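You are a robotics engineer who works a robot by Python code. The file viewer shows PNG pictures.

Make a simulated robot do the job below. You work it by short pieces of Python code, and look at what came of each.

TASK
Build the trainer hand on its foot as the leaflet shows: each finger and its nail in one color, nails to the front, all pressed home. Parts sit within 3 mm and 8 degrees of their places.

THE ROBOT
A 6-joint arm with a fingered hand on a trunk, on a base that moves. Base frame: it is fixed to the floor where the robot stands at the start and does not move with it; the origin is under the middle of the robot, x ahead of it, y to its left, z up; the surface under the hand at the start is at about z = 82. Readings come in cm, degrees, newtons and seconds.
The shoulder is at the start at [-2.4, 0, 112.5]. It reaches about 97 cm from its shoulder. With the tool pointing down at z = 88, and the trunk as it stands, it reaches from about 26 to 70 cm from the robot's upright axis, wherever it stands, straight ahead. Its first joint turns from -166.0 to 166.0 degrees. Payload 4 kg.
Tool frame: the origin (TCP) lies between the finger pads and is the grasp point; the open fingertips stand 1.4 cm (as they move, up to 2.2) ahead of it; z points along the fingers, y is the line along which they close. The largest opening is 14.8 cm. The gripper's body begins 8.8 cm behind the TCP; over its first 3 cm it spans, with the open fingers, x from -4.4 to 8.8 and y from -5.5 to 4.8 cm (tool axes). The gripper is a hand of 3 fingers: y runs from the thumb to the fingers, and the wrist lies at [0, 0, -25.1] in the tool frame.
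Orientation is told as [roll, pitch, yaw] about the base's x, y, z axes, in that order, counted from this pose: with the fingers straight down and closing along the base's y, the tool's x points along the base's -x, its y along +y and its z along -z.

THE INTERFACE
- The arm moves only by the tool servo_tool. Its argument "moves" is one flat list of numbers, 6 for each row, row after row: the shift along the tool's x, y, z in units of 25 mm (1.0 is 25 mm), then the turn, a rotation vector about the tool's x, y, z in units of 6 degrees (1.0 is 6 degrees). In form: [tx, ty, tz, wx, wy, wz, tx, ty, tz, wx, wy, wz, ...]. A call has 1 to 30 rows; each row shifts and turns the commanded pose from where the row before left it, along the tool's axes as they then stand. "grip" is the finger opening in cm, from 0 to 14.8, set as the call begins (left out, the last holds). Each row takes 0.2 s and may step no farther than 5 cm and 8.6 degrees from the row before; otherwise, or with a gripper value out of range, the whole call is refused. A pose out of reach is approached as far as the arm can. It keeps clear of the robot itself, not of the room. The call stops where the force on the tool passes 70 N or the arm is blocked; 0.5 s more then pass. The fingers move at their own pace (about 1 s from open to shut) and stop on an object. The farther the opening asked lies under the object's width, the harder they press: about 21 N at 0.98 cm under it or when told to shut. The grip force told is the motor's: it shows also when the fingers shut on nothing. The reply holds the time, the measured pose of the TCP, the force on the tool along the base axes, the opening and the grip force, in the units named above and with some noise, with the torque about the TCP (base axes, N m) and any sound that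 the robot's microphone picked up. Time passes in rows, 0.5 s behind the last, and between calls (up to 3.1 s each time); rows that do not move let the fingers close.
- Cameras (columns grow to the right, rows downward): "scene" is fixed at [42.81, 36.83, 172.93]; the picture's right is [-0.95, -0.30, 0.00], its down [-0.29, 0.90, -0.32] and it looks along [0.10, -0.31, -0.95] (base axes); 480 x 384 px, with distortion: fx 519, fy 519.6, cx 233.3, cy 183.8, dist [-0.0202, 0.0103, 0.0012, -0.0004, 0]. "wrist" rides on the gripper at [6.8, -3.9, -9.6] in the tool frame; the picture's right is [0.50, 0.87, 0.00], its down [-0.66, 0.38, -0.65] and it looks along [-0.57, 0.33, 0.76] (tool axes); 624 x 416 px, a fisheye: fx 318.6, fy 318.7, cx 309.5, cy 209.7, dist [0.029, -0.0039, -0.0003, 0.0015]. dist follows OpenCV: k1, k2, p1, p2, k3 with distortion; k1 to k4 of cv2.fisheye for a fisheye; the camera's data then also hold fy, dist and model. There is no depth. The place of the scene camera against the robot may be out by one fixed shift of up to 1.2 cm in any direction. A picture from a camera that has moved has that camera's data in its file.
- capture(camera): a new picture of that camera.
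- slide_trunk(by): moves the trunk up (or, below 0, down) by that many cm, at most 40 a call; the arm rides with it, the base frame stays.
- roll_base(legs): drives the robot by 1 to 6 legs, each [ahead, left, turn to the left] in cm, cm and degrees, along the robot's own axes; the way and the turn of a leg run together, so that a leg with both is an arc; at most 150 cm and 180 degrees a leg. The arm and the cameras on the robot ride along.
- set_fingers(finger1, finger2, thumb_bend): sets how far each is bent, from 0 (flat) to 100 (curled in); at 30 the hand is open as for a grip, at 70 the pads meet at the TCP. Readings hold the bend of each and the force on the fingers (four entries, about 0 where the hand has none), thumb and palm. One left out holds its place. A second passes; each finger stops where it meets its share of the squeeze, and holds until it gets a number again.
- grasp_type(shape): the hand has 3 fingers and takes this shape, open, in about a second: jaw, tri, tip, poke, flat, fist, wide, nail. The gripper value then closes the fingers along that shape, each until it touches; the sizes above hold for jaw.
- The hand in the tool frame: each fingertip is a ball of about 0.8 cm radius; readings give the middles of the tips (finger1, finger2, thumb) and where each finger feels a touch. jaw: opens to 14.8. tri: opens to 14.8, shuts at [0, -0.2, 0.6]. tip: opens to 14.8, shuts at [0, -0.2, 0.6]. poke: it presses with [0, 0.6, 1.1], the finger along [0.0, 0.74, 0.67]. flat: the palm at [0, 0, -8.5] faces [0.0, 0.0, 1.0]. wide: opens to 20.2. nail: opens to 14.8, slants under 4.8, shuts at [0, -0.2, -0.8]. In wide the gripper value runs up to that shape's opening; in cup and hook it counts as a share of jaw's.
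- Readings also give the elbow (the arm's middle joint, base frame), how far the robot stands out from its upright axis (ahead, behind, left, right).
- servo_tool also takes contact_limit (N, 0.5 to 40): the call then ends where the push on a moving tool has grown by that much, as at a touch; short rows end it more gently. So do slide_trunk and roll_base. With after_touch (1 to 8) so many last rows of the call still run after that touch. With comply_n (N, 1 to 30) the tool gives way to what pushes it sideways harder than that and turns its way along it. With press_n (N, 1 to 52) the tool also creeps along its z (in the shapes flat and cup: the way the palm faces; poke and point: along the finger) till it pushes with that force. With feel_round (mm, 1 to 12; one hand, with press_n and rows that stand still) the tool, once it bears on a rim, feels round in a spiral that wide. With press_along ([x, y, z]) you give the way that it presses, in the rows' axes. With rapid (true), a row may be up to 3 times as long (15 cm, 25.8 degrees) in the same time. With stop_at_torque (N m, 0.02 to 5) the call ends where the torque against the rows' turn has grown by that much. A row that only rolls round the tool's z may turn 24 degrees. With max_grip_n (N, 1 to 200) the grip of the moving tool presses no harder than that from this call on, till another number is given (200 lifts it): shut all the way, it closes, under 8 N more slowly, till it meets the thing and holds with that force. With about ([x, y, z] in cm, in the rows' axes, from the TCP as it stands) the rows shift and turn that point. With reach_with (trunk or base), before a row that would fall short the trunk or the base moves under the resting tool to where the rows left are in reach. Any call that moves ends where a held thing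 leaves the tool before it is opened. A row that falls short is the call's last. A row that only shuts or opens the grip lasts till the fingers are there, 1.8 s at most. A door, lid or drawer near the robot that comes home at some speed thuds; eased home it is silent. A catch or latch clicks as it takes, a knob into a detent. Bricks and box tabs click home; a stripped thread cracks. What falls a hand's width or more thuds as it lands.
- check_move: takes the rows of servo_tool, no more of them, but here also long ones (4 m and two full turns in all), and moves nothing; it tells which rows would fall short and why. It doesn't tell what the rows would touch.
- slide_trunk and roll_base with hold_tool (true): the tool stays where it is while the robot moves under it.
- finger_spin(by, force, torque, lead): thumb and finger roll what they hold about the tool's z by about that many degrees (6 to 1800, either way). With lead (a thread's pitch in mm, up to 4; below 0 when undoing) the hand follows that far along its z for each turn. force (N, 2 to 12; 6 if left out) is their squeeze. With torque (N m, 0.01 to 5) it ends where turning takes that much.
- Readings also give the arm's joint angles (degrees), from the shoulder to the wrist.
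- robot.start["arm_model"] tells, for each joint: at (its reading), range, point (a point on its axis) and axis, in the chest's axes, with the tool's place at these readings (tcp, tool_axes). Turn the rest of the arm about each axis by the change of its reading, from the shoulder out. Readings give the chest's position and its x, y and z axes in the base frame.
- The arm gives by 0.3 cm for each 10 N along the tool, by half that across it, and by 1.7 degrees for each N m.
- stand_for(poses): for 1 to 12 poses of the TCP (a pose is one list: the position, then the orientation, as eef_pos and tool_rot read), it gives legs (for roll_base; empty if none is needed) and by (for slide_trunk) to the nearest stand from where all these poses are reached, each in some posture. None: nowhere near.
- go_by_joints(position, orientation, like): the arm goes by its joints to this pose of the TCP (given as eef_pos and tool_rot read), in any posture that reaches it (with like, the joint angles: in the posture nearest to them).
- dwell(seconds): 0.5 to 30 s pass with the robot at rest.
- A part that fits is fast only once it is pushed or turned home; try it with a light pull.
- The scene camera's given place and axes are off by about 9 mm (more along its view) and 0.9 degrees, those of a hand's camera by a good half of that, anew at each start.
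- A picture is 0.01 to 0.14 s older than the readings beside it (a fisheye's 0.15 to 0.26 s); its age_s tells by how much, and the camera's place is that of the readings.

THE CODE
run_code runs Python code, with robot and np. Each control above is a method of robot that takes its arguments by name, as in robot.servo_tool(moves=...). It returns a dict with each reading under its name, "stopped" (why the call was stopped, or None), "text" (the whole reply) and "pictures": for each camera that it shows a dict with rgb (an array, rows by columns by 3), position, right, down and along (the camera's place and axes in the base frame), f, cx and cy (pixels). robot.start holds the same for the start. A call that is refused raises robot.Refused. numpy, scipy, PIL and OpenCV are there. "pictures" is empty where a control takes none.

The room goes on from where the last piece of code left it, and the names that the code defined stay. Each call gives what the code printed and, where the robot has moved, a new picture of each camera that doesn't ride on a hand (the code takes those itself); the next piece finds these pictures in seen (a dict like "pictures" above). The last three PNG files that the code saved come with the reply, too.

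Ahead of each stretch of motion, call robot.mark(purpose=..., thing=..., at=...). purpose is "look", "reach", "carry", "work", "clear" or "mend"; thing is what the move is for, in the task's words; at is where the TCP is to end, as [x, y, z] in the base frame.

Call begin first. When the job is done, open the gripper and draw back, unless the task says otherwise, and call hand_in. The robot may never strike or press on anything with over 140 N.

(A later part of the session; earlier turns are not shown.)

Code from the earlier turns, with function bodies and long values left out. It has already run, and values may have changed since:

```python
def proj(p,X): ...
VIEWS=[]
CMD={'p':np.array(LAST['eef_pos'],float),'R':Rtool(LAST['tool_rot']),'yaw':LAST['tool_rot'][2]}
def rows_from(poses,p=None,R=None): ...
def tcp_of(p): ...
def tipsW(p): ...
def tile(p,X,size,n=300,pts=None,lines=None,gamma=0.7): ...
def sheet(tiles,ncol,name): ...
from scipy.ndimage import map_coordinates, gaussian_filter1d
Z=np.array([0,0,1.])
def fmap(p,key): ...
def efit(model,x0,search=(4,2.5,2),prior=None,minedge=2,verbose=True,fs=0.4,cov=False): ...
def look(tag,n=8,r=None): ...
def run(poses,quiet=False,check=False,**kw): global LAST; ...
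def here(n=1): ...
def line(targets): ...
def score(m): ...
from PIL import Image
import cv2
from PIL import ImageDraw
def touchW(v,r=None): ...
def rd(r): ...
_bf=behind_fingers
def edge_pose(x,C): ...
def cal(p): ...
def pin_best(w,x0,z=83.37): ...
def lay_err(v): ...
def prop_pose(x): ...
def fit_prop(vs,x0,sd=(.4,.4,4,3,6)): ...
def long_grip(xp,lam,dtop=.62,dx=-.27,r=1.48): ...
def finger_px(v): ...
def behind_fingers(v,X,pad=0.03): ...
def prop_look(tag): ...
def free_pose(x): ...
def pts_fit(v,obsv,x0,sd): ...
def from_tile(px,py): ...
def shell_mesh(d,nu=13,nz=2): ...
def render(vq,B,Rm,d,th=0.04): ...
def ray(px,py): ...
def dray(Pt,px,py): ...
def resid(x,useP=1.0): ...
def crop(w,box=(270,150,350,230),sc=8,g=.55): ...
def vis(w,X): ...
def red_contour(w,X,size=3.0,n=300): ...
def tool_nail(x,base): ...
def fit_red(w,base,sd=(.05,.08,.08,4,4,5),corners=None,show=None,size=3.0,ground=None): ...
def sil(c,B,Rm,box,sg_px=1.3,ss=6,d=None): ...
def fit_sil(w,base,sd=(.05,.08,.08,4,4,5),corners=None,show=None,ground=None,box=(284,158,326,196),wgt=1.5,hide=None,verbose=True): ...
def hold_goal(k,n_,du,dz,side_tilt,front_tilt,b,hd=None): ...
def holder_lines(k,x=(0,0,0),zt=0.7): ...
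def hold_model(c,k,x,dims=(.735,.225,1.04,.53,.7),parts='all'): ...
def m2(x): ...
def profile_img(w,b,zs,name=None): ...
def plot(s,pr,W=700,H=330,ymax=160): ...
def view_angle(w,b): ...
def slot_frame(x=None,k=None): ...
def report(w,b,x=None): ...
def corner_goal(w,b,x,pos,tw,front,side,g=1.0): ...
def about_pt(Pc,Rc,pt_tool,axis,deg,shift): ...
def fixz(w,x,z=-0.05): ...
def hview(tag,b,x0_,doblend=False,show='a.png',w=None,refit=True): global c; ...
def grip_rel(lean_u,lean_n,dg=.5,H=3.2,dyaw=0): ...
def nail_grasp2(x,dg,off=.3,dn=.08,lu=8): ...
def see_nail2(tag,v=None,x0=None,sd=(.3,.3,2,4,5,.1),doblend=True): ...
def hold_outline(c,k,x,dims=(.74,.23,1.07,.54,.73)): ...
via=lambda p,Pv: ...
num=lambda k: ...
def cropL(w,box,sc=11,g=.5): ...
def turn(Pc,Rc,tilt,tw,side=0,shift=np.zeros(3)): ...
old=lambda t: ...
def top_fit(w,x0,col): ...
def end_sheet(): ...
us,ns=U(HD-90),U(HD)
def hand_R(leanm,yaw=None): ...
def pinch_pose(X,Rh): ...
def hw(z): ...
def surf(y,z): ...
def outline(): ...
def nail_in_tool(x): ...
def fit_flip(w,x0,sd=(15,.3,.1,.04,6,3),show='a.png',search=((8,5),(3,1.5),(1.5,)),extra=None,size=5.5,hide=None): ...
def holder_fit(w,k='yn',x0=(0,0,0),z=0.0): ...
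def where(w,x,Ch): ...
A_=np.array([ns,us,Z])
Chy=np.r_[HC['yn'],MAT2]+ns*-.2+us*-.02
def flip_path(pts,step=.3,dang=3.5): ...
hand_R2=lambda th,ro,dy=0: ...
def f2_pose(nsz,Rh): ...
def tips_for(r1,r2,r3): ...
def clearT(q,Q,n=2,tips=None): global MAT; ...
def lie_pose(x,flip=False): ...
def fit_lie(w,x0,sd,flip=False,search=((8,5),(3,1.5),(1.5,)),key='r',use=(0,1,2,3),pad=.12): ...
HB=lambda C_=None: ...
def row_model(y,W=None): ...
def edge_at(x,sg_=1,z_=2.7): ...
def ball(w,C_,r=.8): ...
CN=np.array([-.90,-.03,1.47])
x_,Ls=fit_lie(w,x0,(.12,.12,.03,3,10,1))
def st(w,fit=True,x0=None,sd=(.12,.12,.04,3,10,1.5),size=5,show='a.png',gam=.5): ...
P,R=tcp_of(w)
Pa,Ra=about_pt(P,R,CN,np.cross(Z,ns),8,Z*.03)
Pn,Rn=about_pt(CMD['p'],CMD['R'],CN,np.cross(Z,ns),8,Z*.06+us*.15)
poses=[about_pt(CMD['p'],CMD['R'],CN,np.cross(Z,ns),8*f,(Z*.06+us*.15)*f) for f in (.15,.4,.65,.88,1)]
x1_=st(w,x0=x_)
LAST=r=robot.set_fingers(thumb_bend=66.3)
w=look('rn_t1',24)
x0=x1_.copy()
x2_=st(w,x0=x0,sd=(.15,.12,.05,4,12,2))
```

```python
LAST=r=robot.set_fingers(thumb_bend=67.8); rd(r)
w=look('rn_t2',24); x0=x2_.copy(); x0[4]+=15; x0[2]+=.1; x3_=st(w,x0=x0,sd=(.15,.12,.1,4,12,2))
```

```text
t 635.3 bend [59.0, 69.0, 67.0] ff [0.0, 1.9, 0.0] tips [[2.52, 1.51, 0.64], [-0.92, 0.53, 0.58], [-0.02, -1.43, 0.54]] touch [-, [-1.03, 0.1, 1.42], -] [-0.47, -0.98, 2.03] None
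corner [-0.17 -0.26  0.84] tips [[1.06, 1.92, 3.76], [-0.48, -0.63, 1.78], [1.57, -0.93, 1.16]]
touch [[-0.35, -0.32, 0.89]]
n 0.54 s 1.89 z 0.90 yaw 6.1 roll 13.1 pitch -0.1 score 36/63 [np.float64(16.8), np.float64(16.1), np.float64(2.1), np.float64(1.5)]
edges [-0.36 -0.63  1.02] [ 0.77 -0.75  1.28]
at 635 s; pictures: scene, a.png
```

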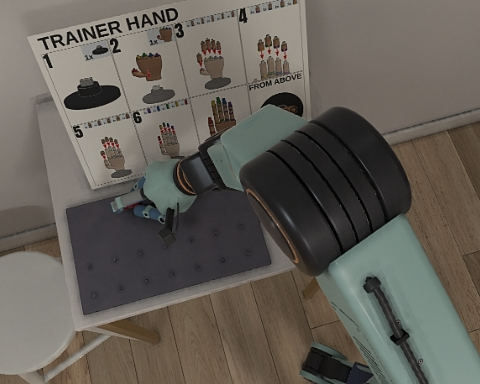

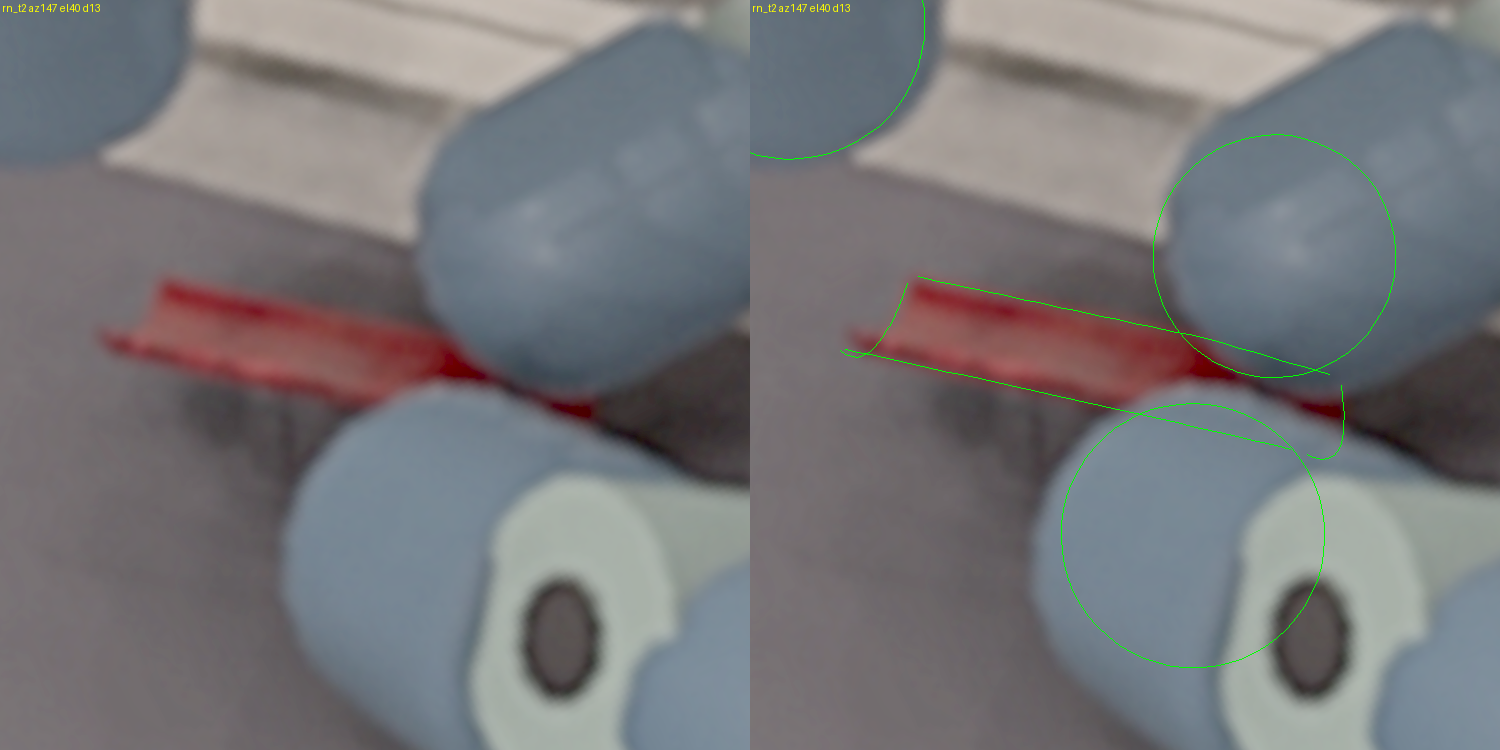

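```python
def fit_rest(w,y0,sd=(.2,.12,5,12),z0=.76,search=((6,4),(3,1.5),(1.5,))):
    c=cal(w); y0=np.array(y0,float); y=y0.copy(); O=outline()
    full=lambda y:np.array([y[0],y[1],z0+.81*(1-np.cos(np.radians(y[3]))),y[2],y[3],0])
    def mod(y,W=None):
        B,Rm=lie_pose(full(y)); m=[(c,O[i]@Rm.T+B,B+Rm@[-.15,0,1.6],'r') for i in range(4)]
        return m if W is None else [it+(k_,) for it,k_ in zip(m,W)]
    for sr in search:
        W=[1.*(~_bf(w,it[1],.2)) for it in mod(y)]
        y=efit(lambda y:mod(y,W),y,search=sr,prior=lambda y:(y-y0)/np.array(sd)*.6,minedge=1.5,verbose=False)
    m=mod(y,W); x=full(y); print(w['tag'],'n %.2f s %.2f yaw %.1f roll %.1f'%tuple(y),'score %.0f/%.0f'%(score(m),sum(k_.sum() for k_ in W)),'back edge',edge_at(x,1,2.25),'front',edge_at(x,-1,2.8))
    return x,[it[1] for it in m]
T=[]
for tag,y0 in (('rn_rock2',[.43,1.97,0,10]),('rn_lean',[.34,1.94,1,8]),('rn_t1',[.3,1.94,2,18]),('rn_t2',[.42,1.94,5,20])):
    v=[v for v in VIEWS if v['tag']==tag][-1]; x,Ls=fit_rest(v,y0); T.append(tile(v,Chy+np.array([.3,.5,1])@A_,4.2,600,gamma=.5,lines=Ls))
sheet(T,2,'a.png')
```

```text
rn_rock2 n 0.43 s 1.97 yaw -0.4 roll 9.9 score 59/78 back edge [-0.2  -0.28  0.94] front [ 0.97 -0.82  1.11]
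rn_lean n 0.32 s 1.95 yaw 1.4 roll 6.8 score 42/66 back edge [-0.38 -0.29  0.97] front [ 0.79 -0.87  1.08]
rn_t1 n 0.30 s 1.96 yaw 1.3 roll 13.3 score 32/57 back edge [-0.4  -0.27  0.91] front [ 0.74 -0.85  1.15]
rn_t2 n 0.41 s 1.98 yaw 6.2 roll 12.7 score 34/57 back edge [-0.48 -0.19  0.92] front [ 0.61 -0.86  1.15]
at 635 s; pictures: a.png
```

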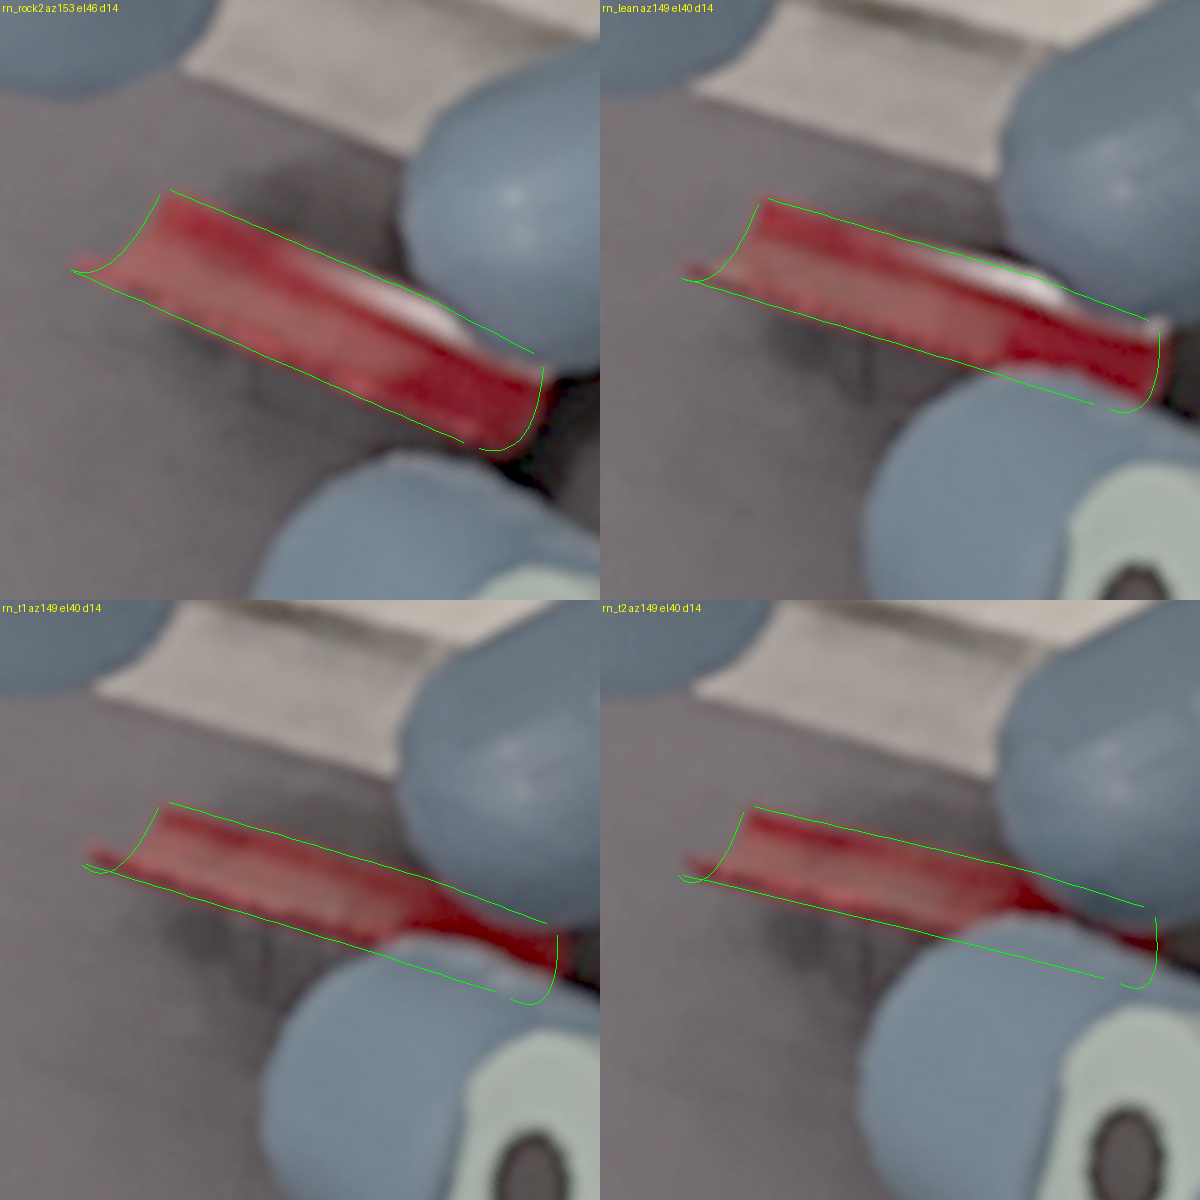

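```python
CN2=np.array([-.96,-.01,1.46]); ax=np.cross(Z,ns); sh=ns*.3
poses=[about_pt(CMD['p'],CMD['R'],CN2,ax,10*f,sh*f) for f in (.1,.27,.45,.63,.8,.93,1)]
Pn,Rn=poses[-1]; print('lean dir',-(A_@Rn)[:,2],clearT(Pn,Rn,5,tips=tips_for(2.94,.9,1.3)))
P,R=tcp_of(w); Pa,Ra=about_pt(P,R,CN2,ax,10,sh)
for rr in (1.4,1.3,1.1,.85):
    T=np.array([0,-rr,.6]); print(rr,A_@(Pa+Ra@T-Chy),A_@(Pa+Ra@(T+[-.52,.2,.87])-Chy))
print(robot.check_move(moves=rows_from(poses))['text'])
```

```text
lean dir [ 0.27 -0.67  0.69] [('ynh', -0.03), ('mat', 0.13), ('bnh', 1.48), ('R0', 2.77), ('Q1', 3.47)]
1.4 [ 1.88 -0.86  0.83] [ 1.15 -0.51  0.19]
1.3 [ 1.82 -0.82  0.89] [ 1.08 -0.47  0.26]
1.1 [ 1.69 -0.74  1.02] [ 0.96 -0.39  0.39]
0.85 [ 1.53 -0.63  1.19] [ 0.8  -0.28  0.55]
every row is in reach
fingertips at the last pose, as now bent (base frame): [[70.3, 17.9, 86.3], [69.2, 15.0, 84.5], [67.9, 16.4, 83.6]]
at 635 s; pictures: scene
```

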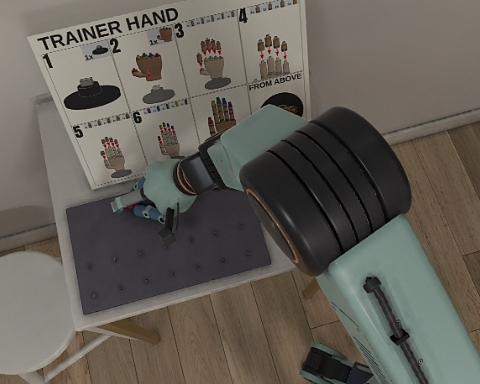

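```python
robot.mark(purpose='mend',thing='red nail',at=Pn.tolist())
r=run(poses+[poses[-1]]*3,quiet=True); rd(r)
w=look('rn_lean2',24); st(w,fit=False)
x4_,Ls=fit_rest(w,[.65,1.96,4,15])
X=Chy+np.array([0.5,0.1,1.1])@A_
sheet([tile(w,X,5,750,gamma=.5),tile(w,X,5,750,gamma=.5,lines=Ls+[ball(w,t) for t in tipsW(w)])],2,'a.png')
```

```text
t 637.5 bend [59.0, 68.0, 67.0] ff [0.0, 0.9, 0.4] tips [[2.52, 1.51, 0.64], [-1.01, 0.5, 0.62], [-0.1, -1.27, 0.61]] touch [-, [-1.07, 0.09, 1.37], [-0.53, -1.48, 1.45]] [0.04, 0.31, 0.76] None
corner [ 0.2  -0.25  0.77] tips [[1.92, 1.93, 3.42], [0.01, -0.67, 1.67], [1.8, -0.86, 0.81]]
touch [[0.03, -0.37, 0.86], [1.39, -0.65, -0.04]]
rn_lean2 n 0.39 s 2.09 yaw -5.9 roll 13.4 score 28/58 back edge [-0.03 -0.22  0.91] front [ 1.17 -0.65  1.16]
at 638 s; pictures: scene, a.png
```

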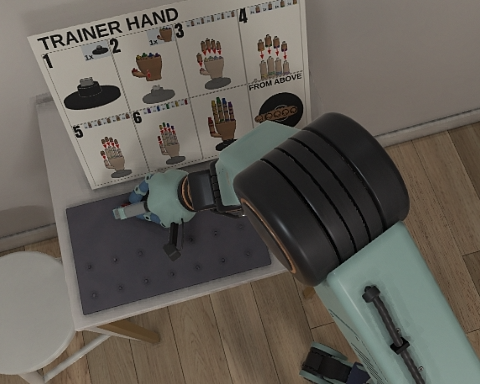

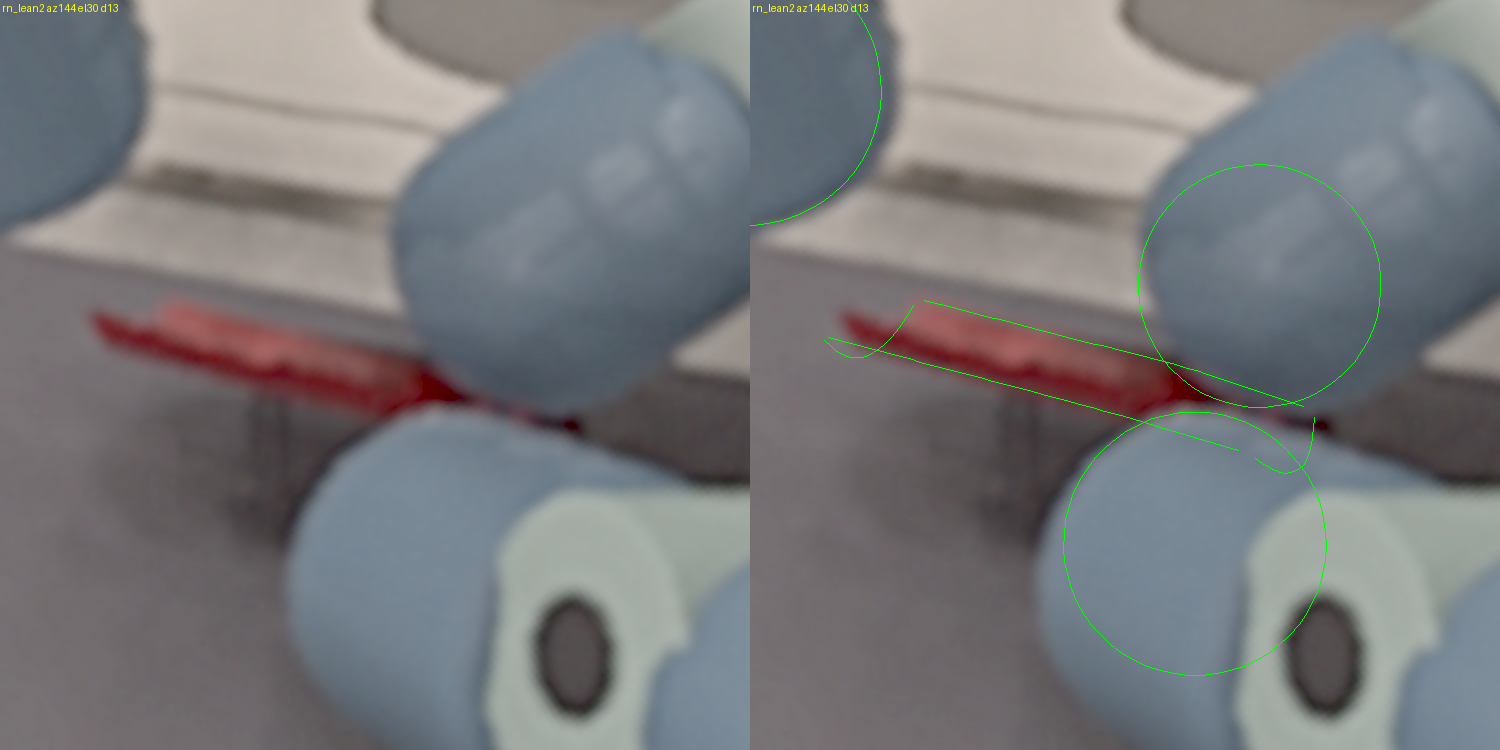

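```python
LAST=r=robot.set_fingers(thumb_bend=69.3); rd(r)
w=look('rn_t3',24); st(w,fit=False)
x5_,Ls=fit_rest(w,[.45,2.05,-3,30])
sheet([tile(w,X,5,750,gamma=.5),tile(w,X,5,750,gamma=.5,lines=Ls+[ball(w,t) for t in tipsW(w)])],2,'a.png')
```

```text
t 638.4 bend [59.0, 68.0, 69.0] ff [0.1, 1.5, 0.3] tips [[2.52, 1.51, 0.64], [-0.95, 0.43, 0.66], [-0.01, -0.94, 0.58]] touch [-, [-1.07, 0.09, 1.39], -] [-0.45, 0.04, 1.21] None
corner [ 0.22 -0.27  0.78] tips [[1.94, 1.91, 3.43], [0.11, -0.65, 1.63], [1.68, -0.71, 1.09]]
touch [[0.04, -0.38, 0.86]]
rn_t3 n 0.36 s 2.09 yaw -1.5 roll 31.2 score 34/54 back edge [-0.25 -0.18  0.8 ] front [ 0.79 -0.7   1.39]
at 638 s; pictures: scene, a.png
```

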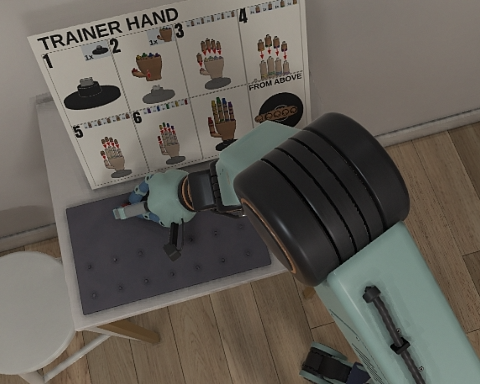

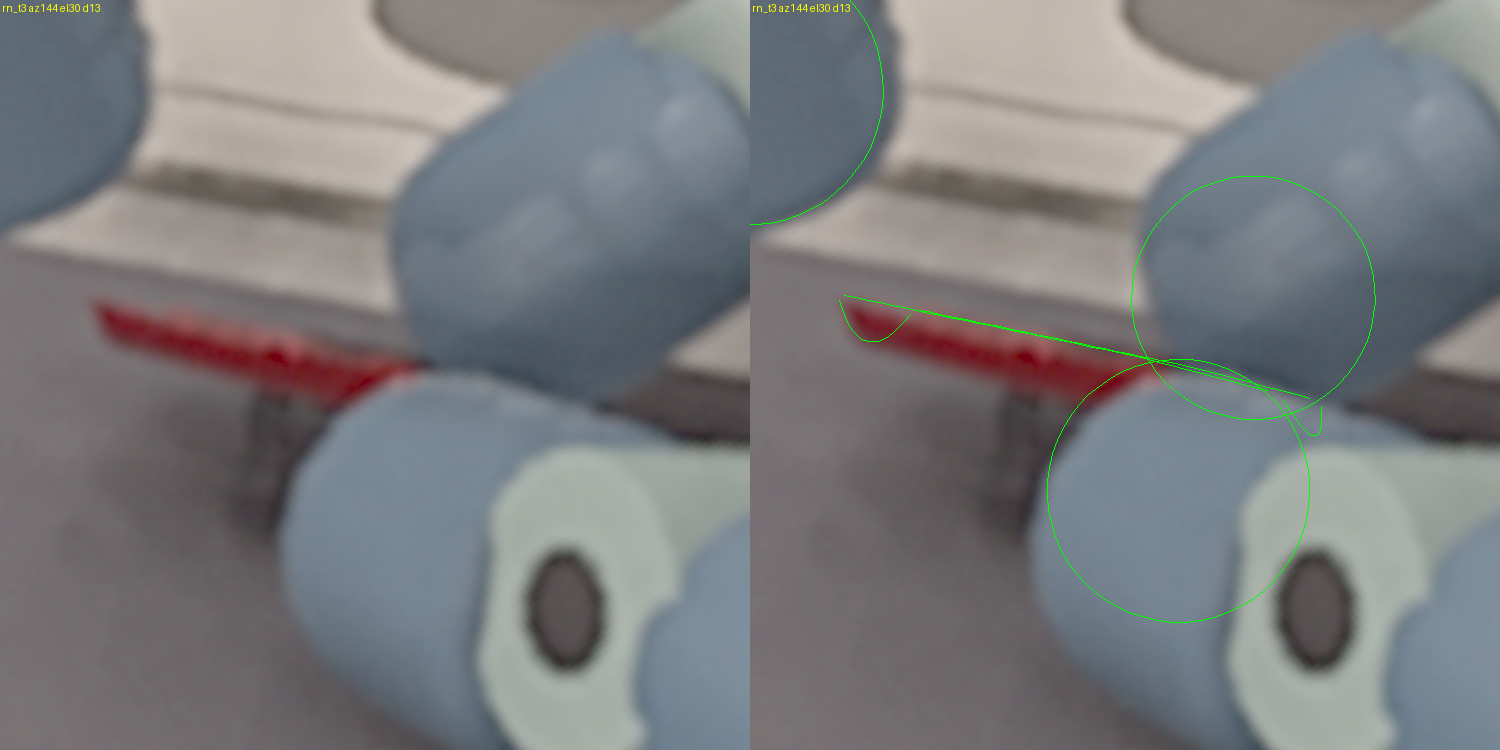

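```python
sh=-ns*.35
poses=[about_pt(CMD['p'],CMD['R'],CN2,ax,-10*f,sh*f) for f in (.1,.27,.45,.63,.8,.93,1)]
robot.mark(purpose='mend',thing='red nail',at=poses[-1][0].tolist())
r=run(poses+[poses[-1]]*2,quiet=True); rd(r)
wa=look('rn_back',16); st(wa,fit=False,show='b.png')
LAST=r=robot.set_fingers(thumb_bend=64.8); rd(r)
w=look('rn_open',24); st(w,fit=False)
x6_,Ls=fit_rest(w,[.3,2.05,0,20])
sheet([tile(w,X,5,750,gamma=.5),tile(w,X,5,750,gamma=.5,lines=Ls+[ball(w,t) for t in tipsW(w)])],2,'a.png')
```

```text
t 640.3 bend [59.0, 67.0, 69.0] ff [0.0, 0.3, 0.1] tips [[2.52, 1.51, 0.64], [-1.03, 0.46, 0.72], [-0.01, -0.94, 0.58]] touch [-, [-1.01, -0.1, 1.29], -] [-0.49, -0.07, 0.6] None
corner [-0.14 -0.32  0.8 ] tips [[1.09, 1.86, 3.71], [-0.49, -0.7, 1.55], [1.24, -0.76, 1.36]]
touch [[-0.14, -0.54, 0.85]]
t 641.5 bend [59.0, 67.0, 64.0] ff [0.1, 0.2, 0.0] tips [[2.52, 1.51, 0.64], [-1.05, 0.52, 0.71], [-0.06, -1.74, 0.5]] touch None [0.05, 0.0, -0.01] None
corner [-0.13 -0.33  0.78] tips [[1.1, 1.86, 3.69], [-0.53, -0.69, 1.56], [1.82, -1.18, 0.95]]
no touch
rn_open n 0.72 s 2.25 yaw 4.2 roll 28.2 score 37/74 back edge [-0.11  0.06  0.81] front [ 0.91 -0.57  1.34]
at 642 s; pictures: scene, b.png, a.png
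```

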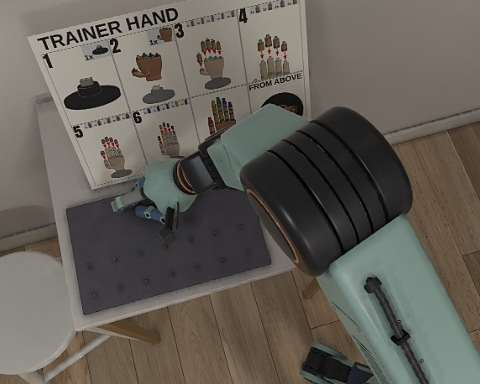

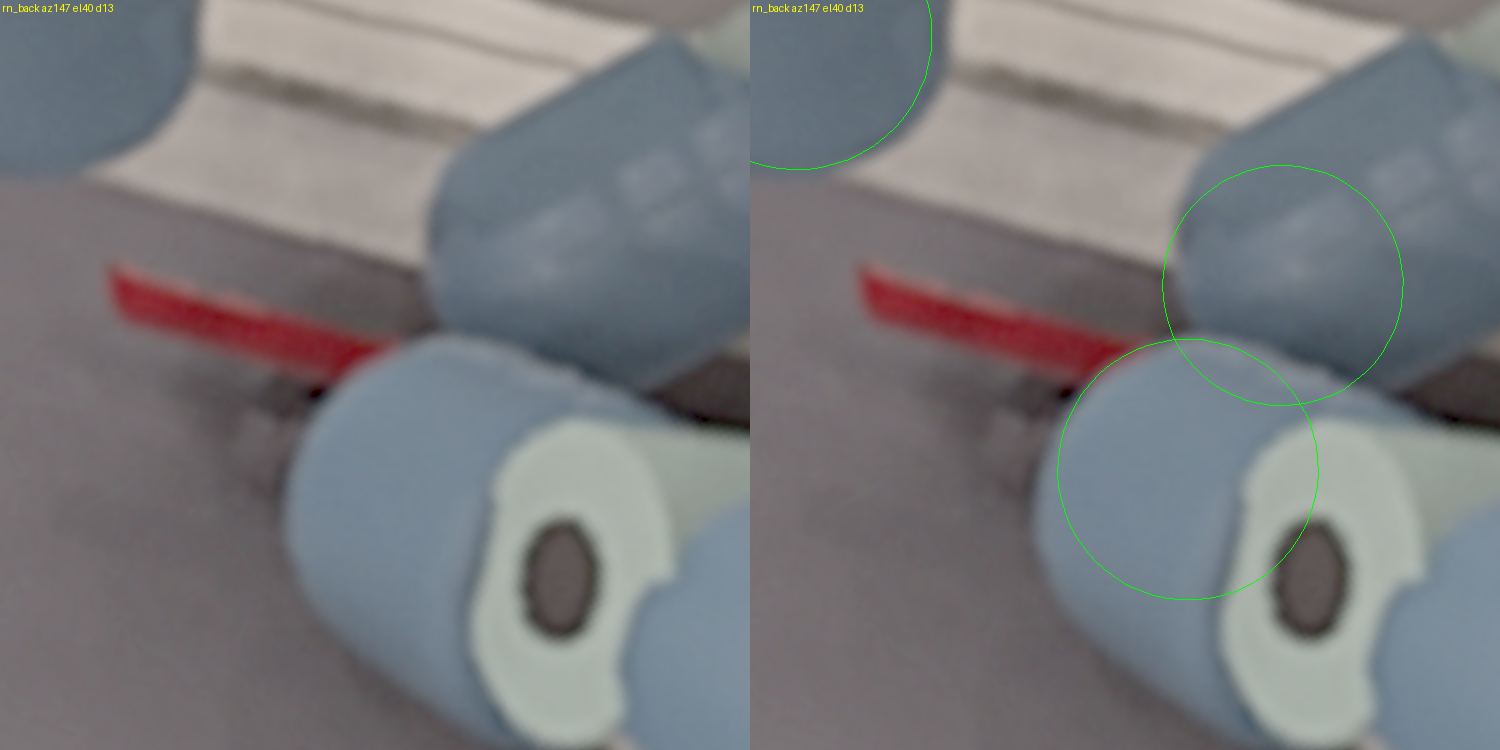

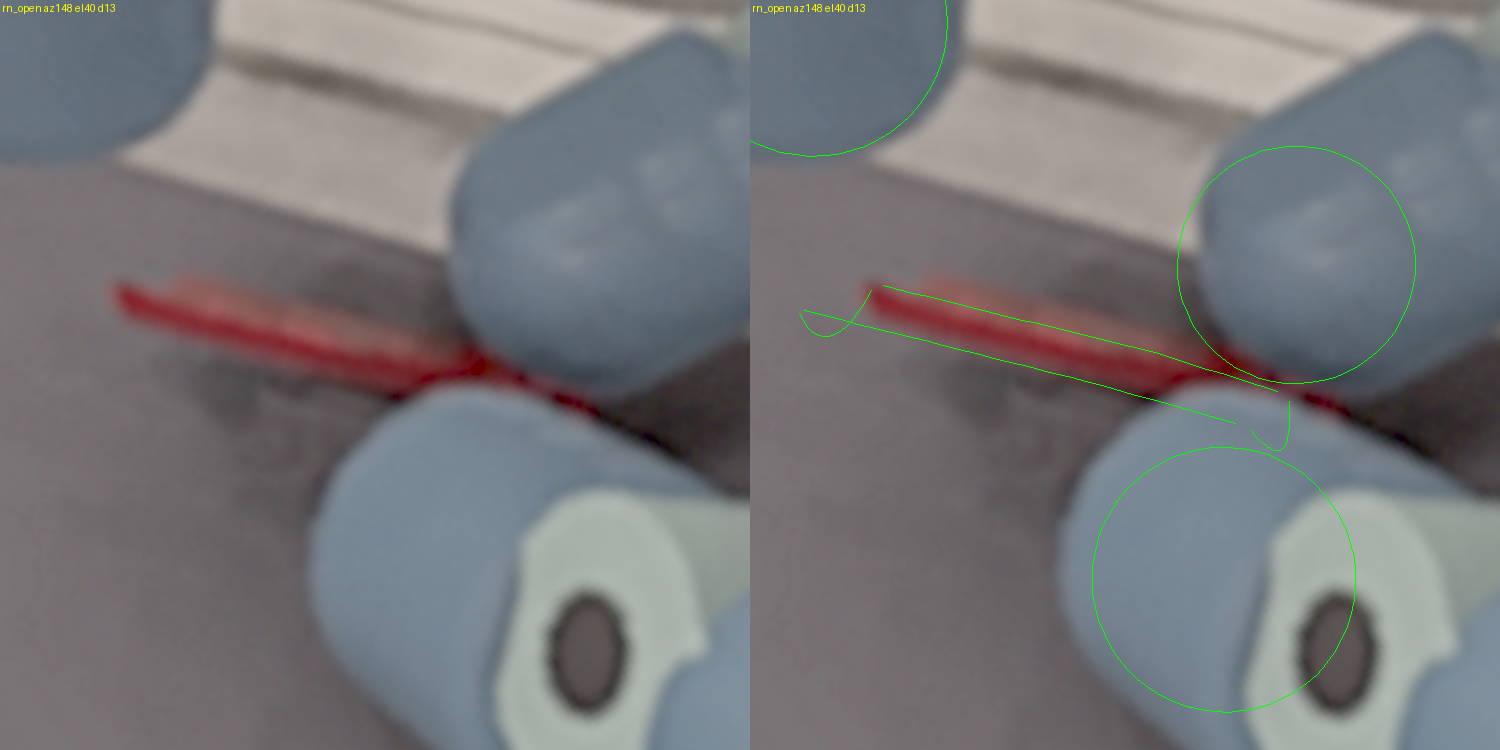

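```python
r=run(here(1),quiet=True); rd(r)
w=look('rn_open2',24); st(w,fit=False)
x6_,Ls=fit_rest(w,[.3,1.95,0,15],search=((9,6),(4,2),(1.5,)))
sheet([tile(w,X,5,750,gamma=.5),tile(w,X,5,750,gamma=.5,lines=Ls+[ball(w,t) for t in tipsW(w)])],2,'a.png')
```

```text
t 641.9 bend [59.0, 67.0, 64.0] ff [0.1, 0.2, 0.0] tips [[2.52, 1.51, 0.64], [-1.05, 0.52, 0.71], [0.02, -1.88, 0.66]] touch None [-0.06, 0.08, 0.16] None
corner [-0.13 -0.33  0.78] tips [[1.1, 1.86, 3.69], [-0.53, -0.69, 1.56], [1.96, -1.08, 0.8]]
no touch
rn_open2 n 0.50 s 2.00 yaw 6.2 roll 21.3 score 42/85 back edge [-0.4  -0.17  0.85] front [ 0.64 -0.84  1.25]
at 642 s; pictures: scene, a.png
```

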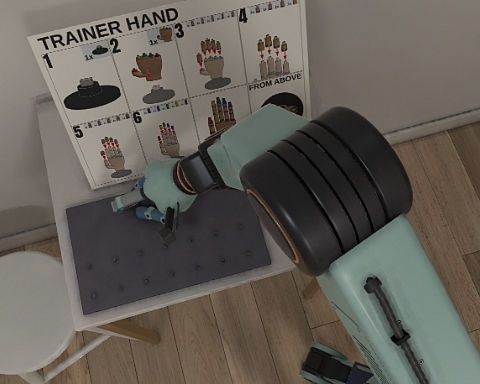

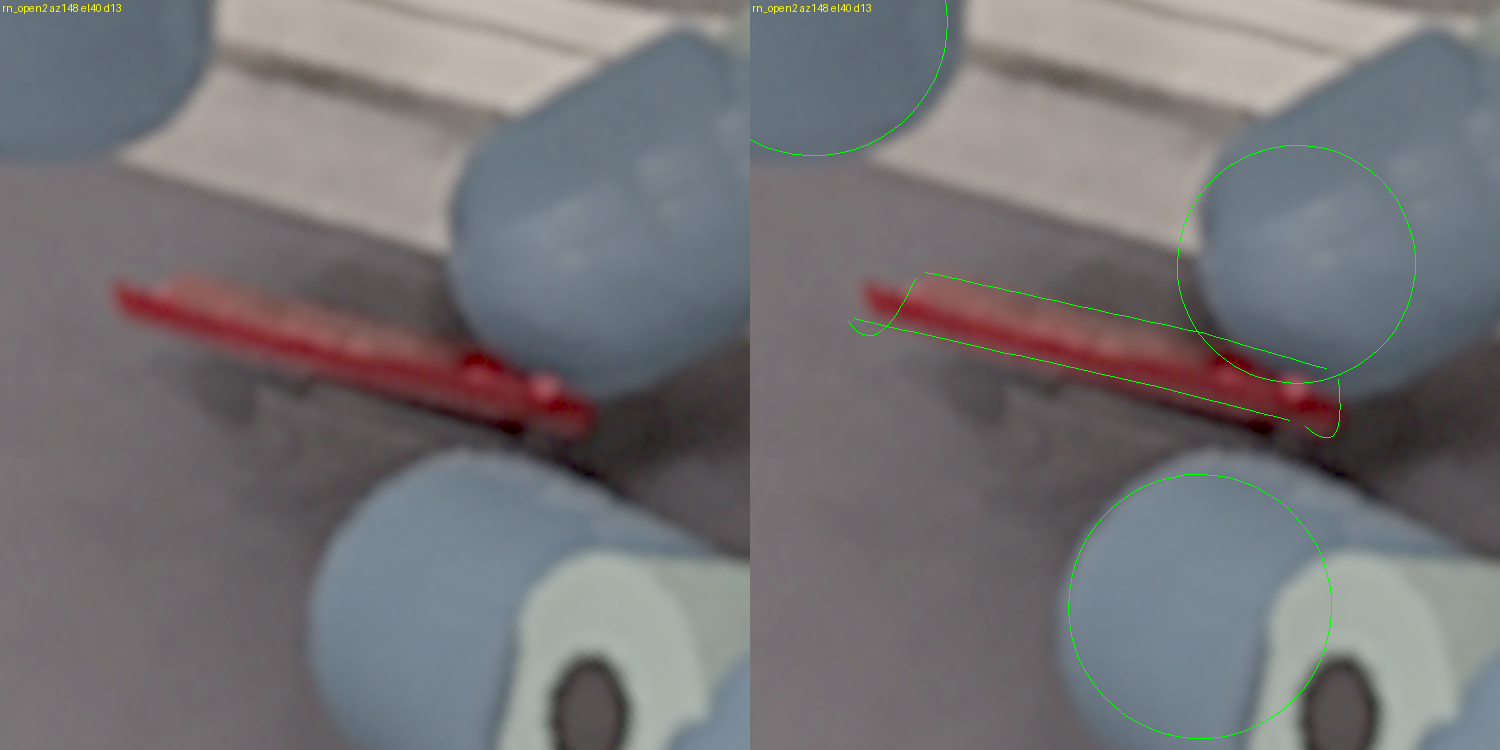

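```python
import matplotlib
```

```text
Traceback (most recent call last):
  File "code401", line 2, in <module>
    import matplotlib
ModuleNotFoundError: No module named 'matplotlib'
at 642 s; pictures: none, as the robot has not moved
```

```python
def unwrap(v,n0=0.2,z0=1.05,srange=(2.6,-1.6),trange=(.9,-.9),sc=200,gam=.5):
    """picture resampled on the plane through the line (n0,z0) along s that faces the camera"""
    c=cal(v); cp=A_@(c['position']-Chy); d=np.array([cp[0]-n0,cp[2]-z0]); d/=np.linalg.norm(d); t=np.array([-d[1],d[0]])
    S=np.arange(srange[0],srange[1],-1/sc); T=np.arange(trange[0],trange[1],-1/sc); SS,TT=np.meshgrid(S,T)
    Pn=Chy+np.c_[n0+TT.ravel()*t[0],SS.ravel(),z0+TT.ravel()*t[1]]@A_
    uv=proj(c,Pn).astype(np.float32).reshape(len(T),len(S),2); src=v['rgb'].astype(np.float32); src=src+1.0*(src-cv2.GaussianBlur(src,(0,0),1.3))
    im=np.clip(cv2.remap(src,uv[...,0],uv[...,1],cv2.INTER_CUBIC),0,255); im=(255*(im/255)**gam).astype(np.uint8)
    I=Image.fromarray(im); D=ImageDraw.Draw(I)
    for tt in np.arange(-.8,.81,.2): y=(trange[0]-tt)*sc; D.line([(0,y),(12,y)],fill=(255,255,0)); D.text((14,y-5),'%.1f'%tt,fill=(255,255,0))
    for s_ in (2,1,0,-1): x=(srange[0]-s_)*sc; D.line([(x,0),(x,12)],fill=(255,255,0)); D.text((x+3,2),'%d'%s_,fill=(255,255,0))
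    D.text((400,15),'%s el %.1f cam s %.1f dist %.1f'%(v['tag'],np.degrees(np.arctan2(d[1],d[0])),cp[1],np.hypot(cp[0]-n0,cp[2]-z0)),fill=(255,255,0))
    return np.array(I)
gv=lambda t:[v for v in VIEWS if v['tag']==t][-1]
sheet([unwrap(gv(t)) for t in ('rn_over','rn_rock2','rn_t1','rn_t3','rn_back','rn_open2')],2,'a.png')
```

```text
at 642 s; pictures: a.png
```

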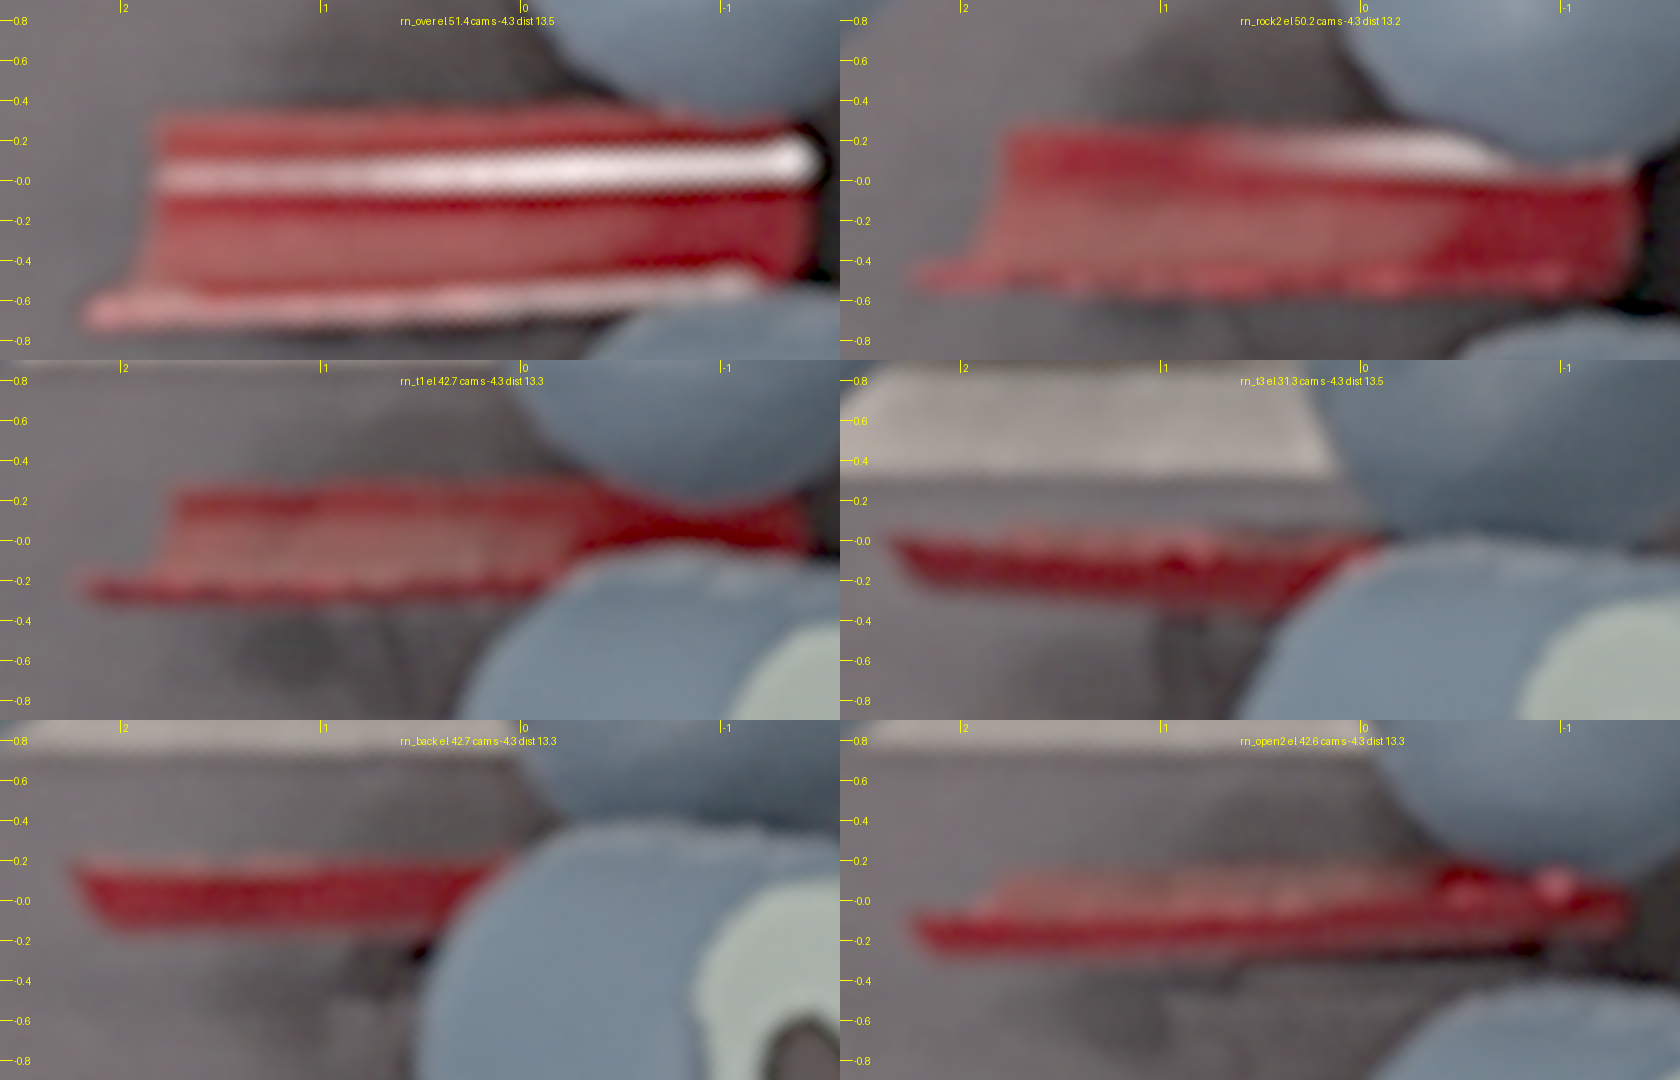

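```python
tags=('rn_now','rn_over','rn_rock2','rn_t1','rn_t3','rn_back','rn_open2')
def ball_fit(v,i,r=.85,ang=(-100,100)):
    P,R=tcp_of(v); c=cal(v); T0=np.array(v['read']['fingertips'][i]); Cw=P+R@T0; uv=proj(c,Cw[None])[0]
    return uv
T=[]
for t in tags:
    v=gv(t); im=cropL(v,(275,190,350,265),sc=6); T.append(im)
    b=fmap(v,'b') if True else None
    a=v['rgb'].astype(float); bl=gaussian_filter1d(gaussian_filter1d(a[...,2]-a[...,0],.7,0),.7,1)
    col=bl[195:235,308:316].mean(1); lo=col[:8].mean(); hi=col[25:33].mean()
    j=np.argmax(col>hi-12); row=bl[232:238,280:345].mean(0)
    g=np.gradient(gaussian_filter1d(np.interp(np.arange(0,39,.1),np.arange(40),a[195:235,308:316,2].mean(1)),6)); 
    gr=np.gradient(gaussian_filter1d(np.interp(np.arange(0,64,.1),np.arange(65),row),6))
    print(t,v['read']['bend'],v['read']['fingertips'][1],'top %.1f'%(195+.1*np.argmax(g[100:220])+10),'left %.1f right %.1f'%(280+.1*np.argmax(gr[60:200])+6,280+45+.1*np.argmin(gr[450:])))
sheet(T,4,'a.png')
```

```text
rn_now [59.0, 69.0, 63.0] [-0.78, 0.57, 0.63] top 208.9 left 288.7 right 335.6
rn_over [59.0, 69.0, 63.0] [-0.86, 0.53, 0.71] top 211.0 left 287.2 right 333.6
rn_rock2 [59.0, 69.0, 63.0] [-0.79, 0.48, 0.53] top 210.8 left 289.5 right 336.6
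rn_t1 [59.0, 69.0, 66.0] [-0.92, 0.53, 0.58] top 211.1 left 288.3 right 335.2
rn_t3 [59.0, 68.0, 69.0] [-0.95, 0.43, 0.66] top 210.0 left 288.5 right 334.9
rn_back [59.0, 67.0, 69.0] [-1.03, 0.46, 0.72] top 210.5 left 288.1 right 333.9
rn_open2 [59.0, 67.0, 64.0] [-1.05, 0.52, 0.71] top 211.9 left 287.3 right 333.1
at 642 s; pictures: a.png
```

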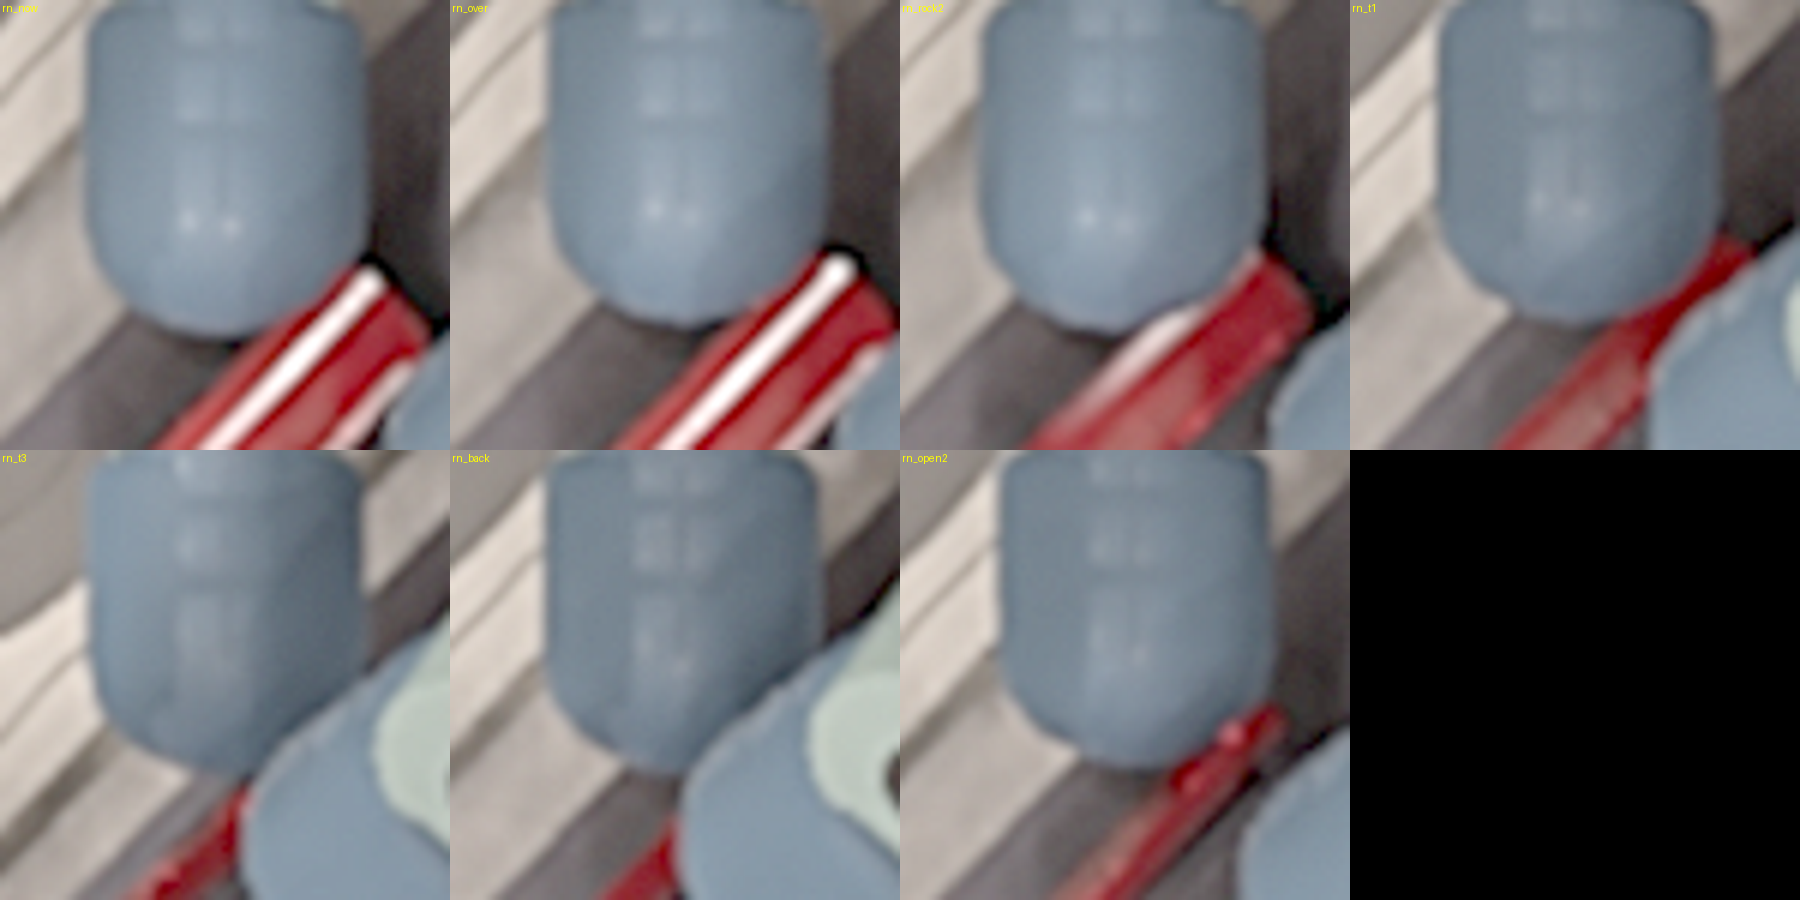

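```python
Rc=CMD['R'].copy(); p0=CMD['p'].copy()
q1=p0-ns*.15; q2=q1+Z*.38; q3=q2-ns*.1+us*.15
robot.mark(purpose='mend',thing='red nail',at=(q3-Z*.38).tolist())
r=run(line([(q1,Rc,.08),(q2,Rc,.08),(q3,Rc,.1)])+[(q3,Rc)]*2,quiet=True); rd(r)
w=look('rn_over2',32); st(w,fit=False)
x7_,Ls=fit_rest(w,[.35,2.0,5,0],sd=(.2,.12,5,4),search=((9,6),(4,2),(1.5,)))
sheet([tile(w,X,5,750,gamma=.5),tile(w,X,5,750,gamma=.5,lines=Ls+[ball(w,t) for t in tipsW(w)])],2,'a.png')
Image.fromarray(unwrap(w)).save('b.png')
print('cmd',A_@(CMD['p']+CMD['R']@CN-Chy))
```

```text
t 644.2 bend [59.0, 67.0, 64.0] ff [0.0, 0.0, 0.0] tips [[2.52, 1.51, 0.64], [-1.05, 0.52, 0.71], [0.02, -1.88, 0.66]] touch None [0.19, 0.3, -0.03] None
corner [-0.42  0.06  1.18] tips [[0.81, 2.25, 4.08], [-0.82, -0.31, 1.96], [1.66, -0.7, 1.2]]
no touch
rn_over2 n 0.41 s 2.14 yaw 4.9 roll 5.6 score 51/71 back edge [-0.41 -0.05  0.98] front [ 0.71 -0.69  1.07]
cmd [-0.45 -0.02  1.26]
at 644 s; pictures: scene, a.png, b.png
```

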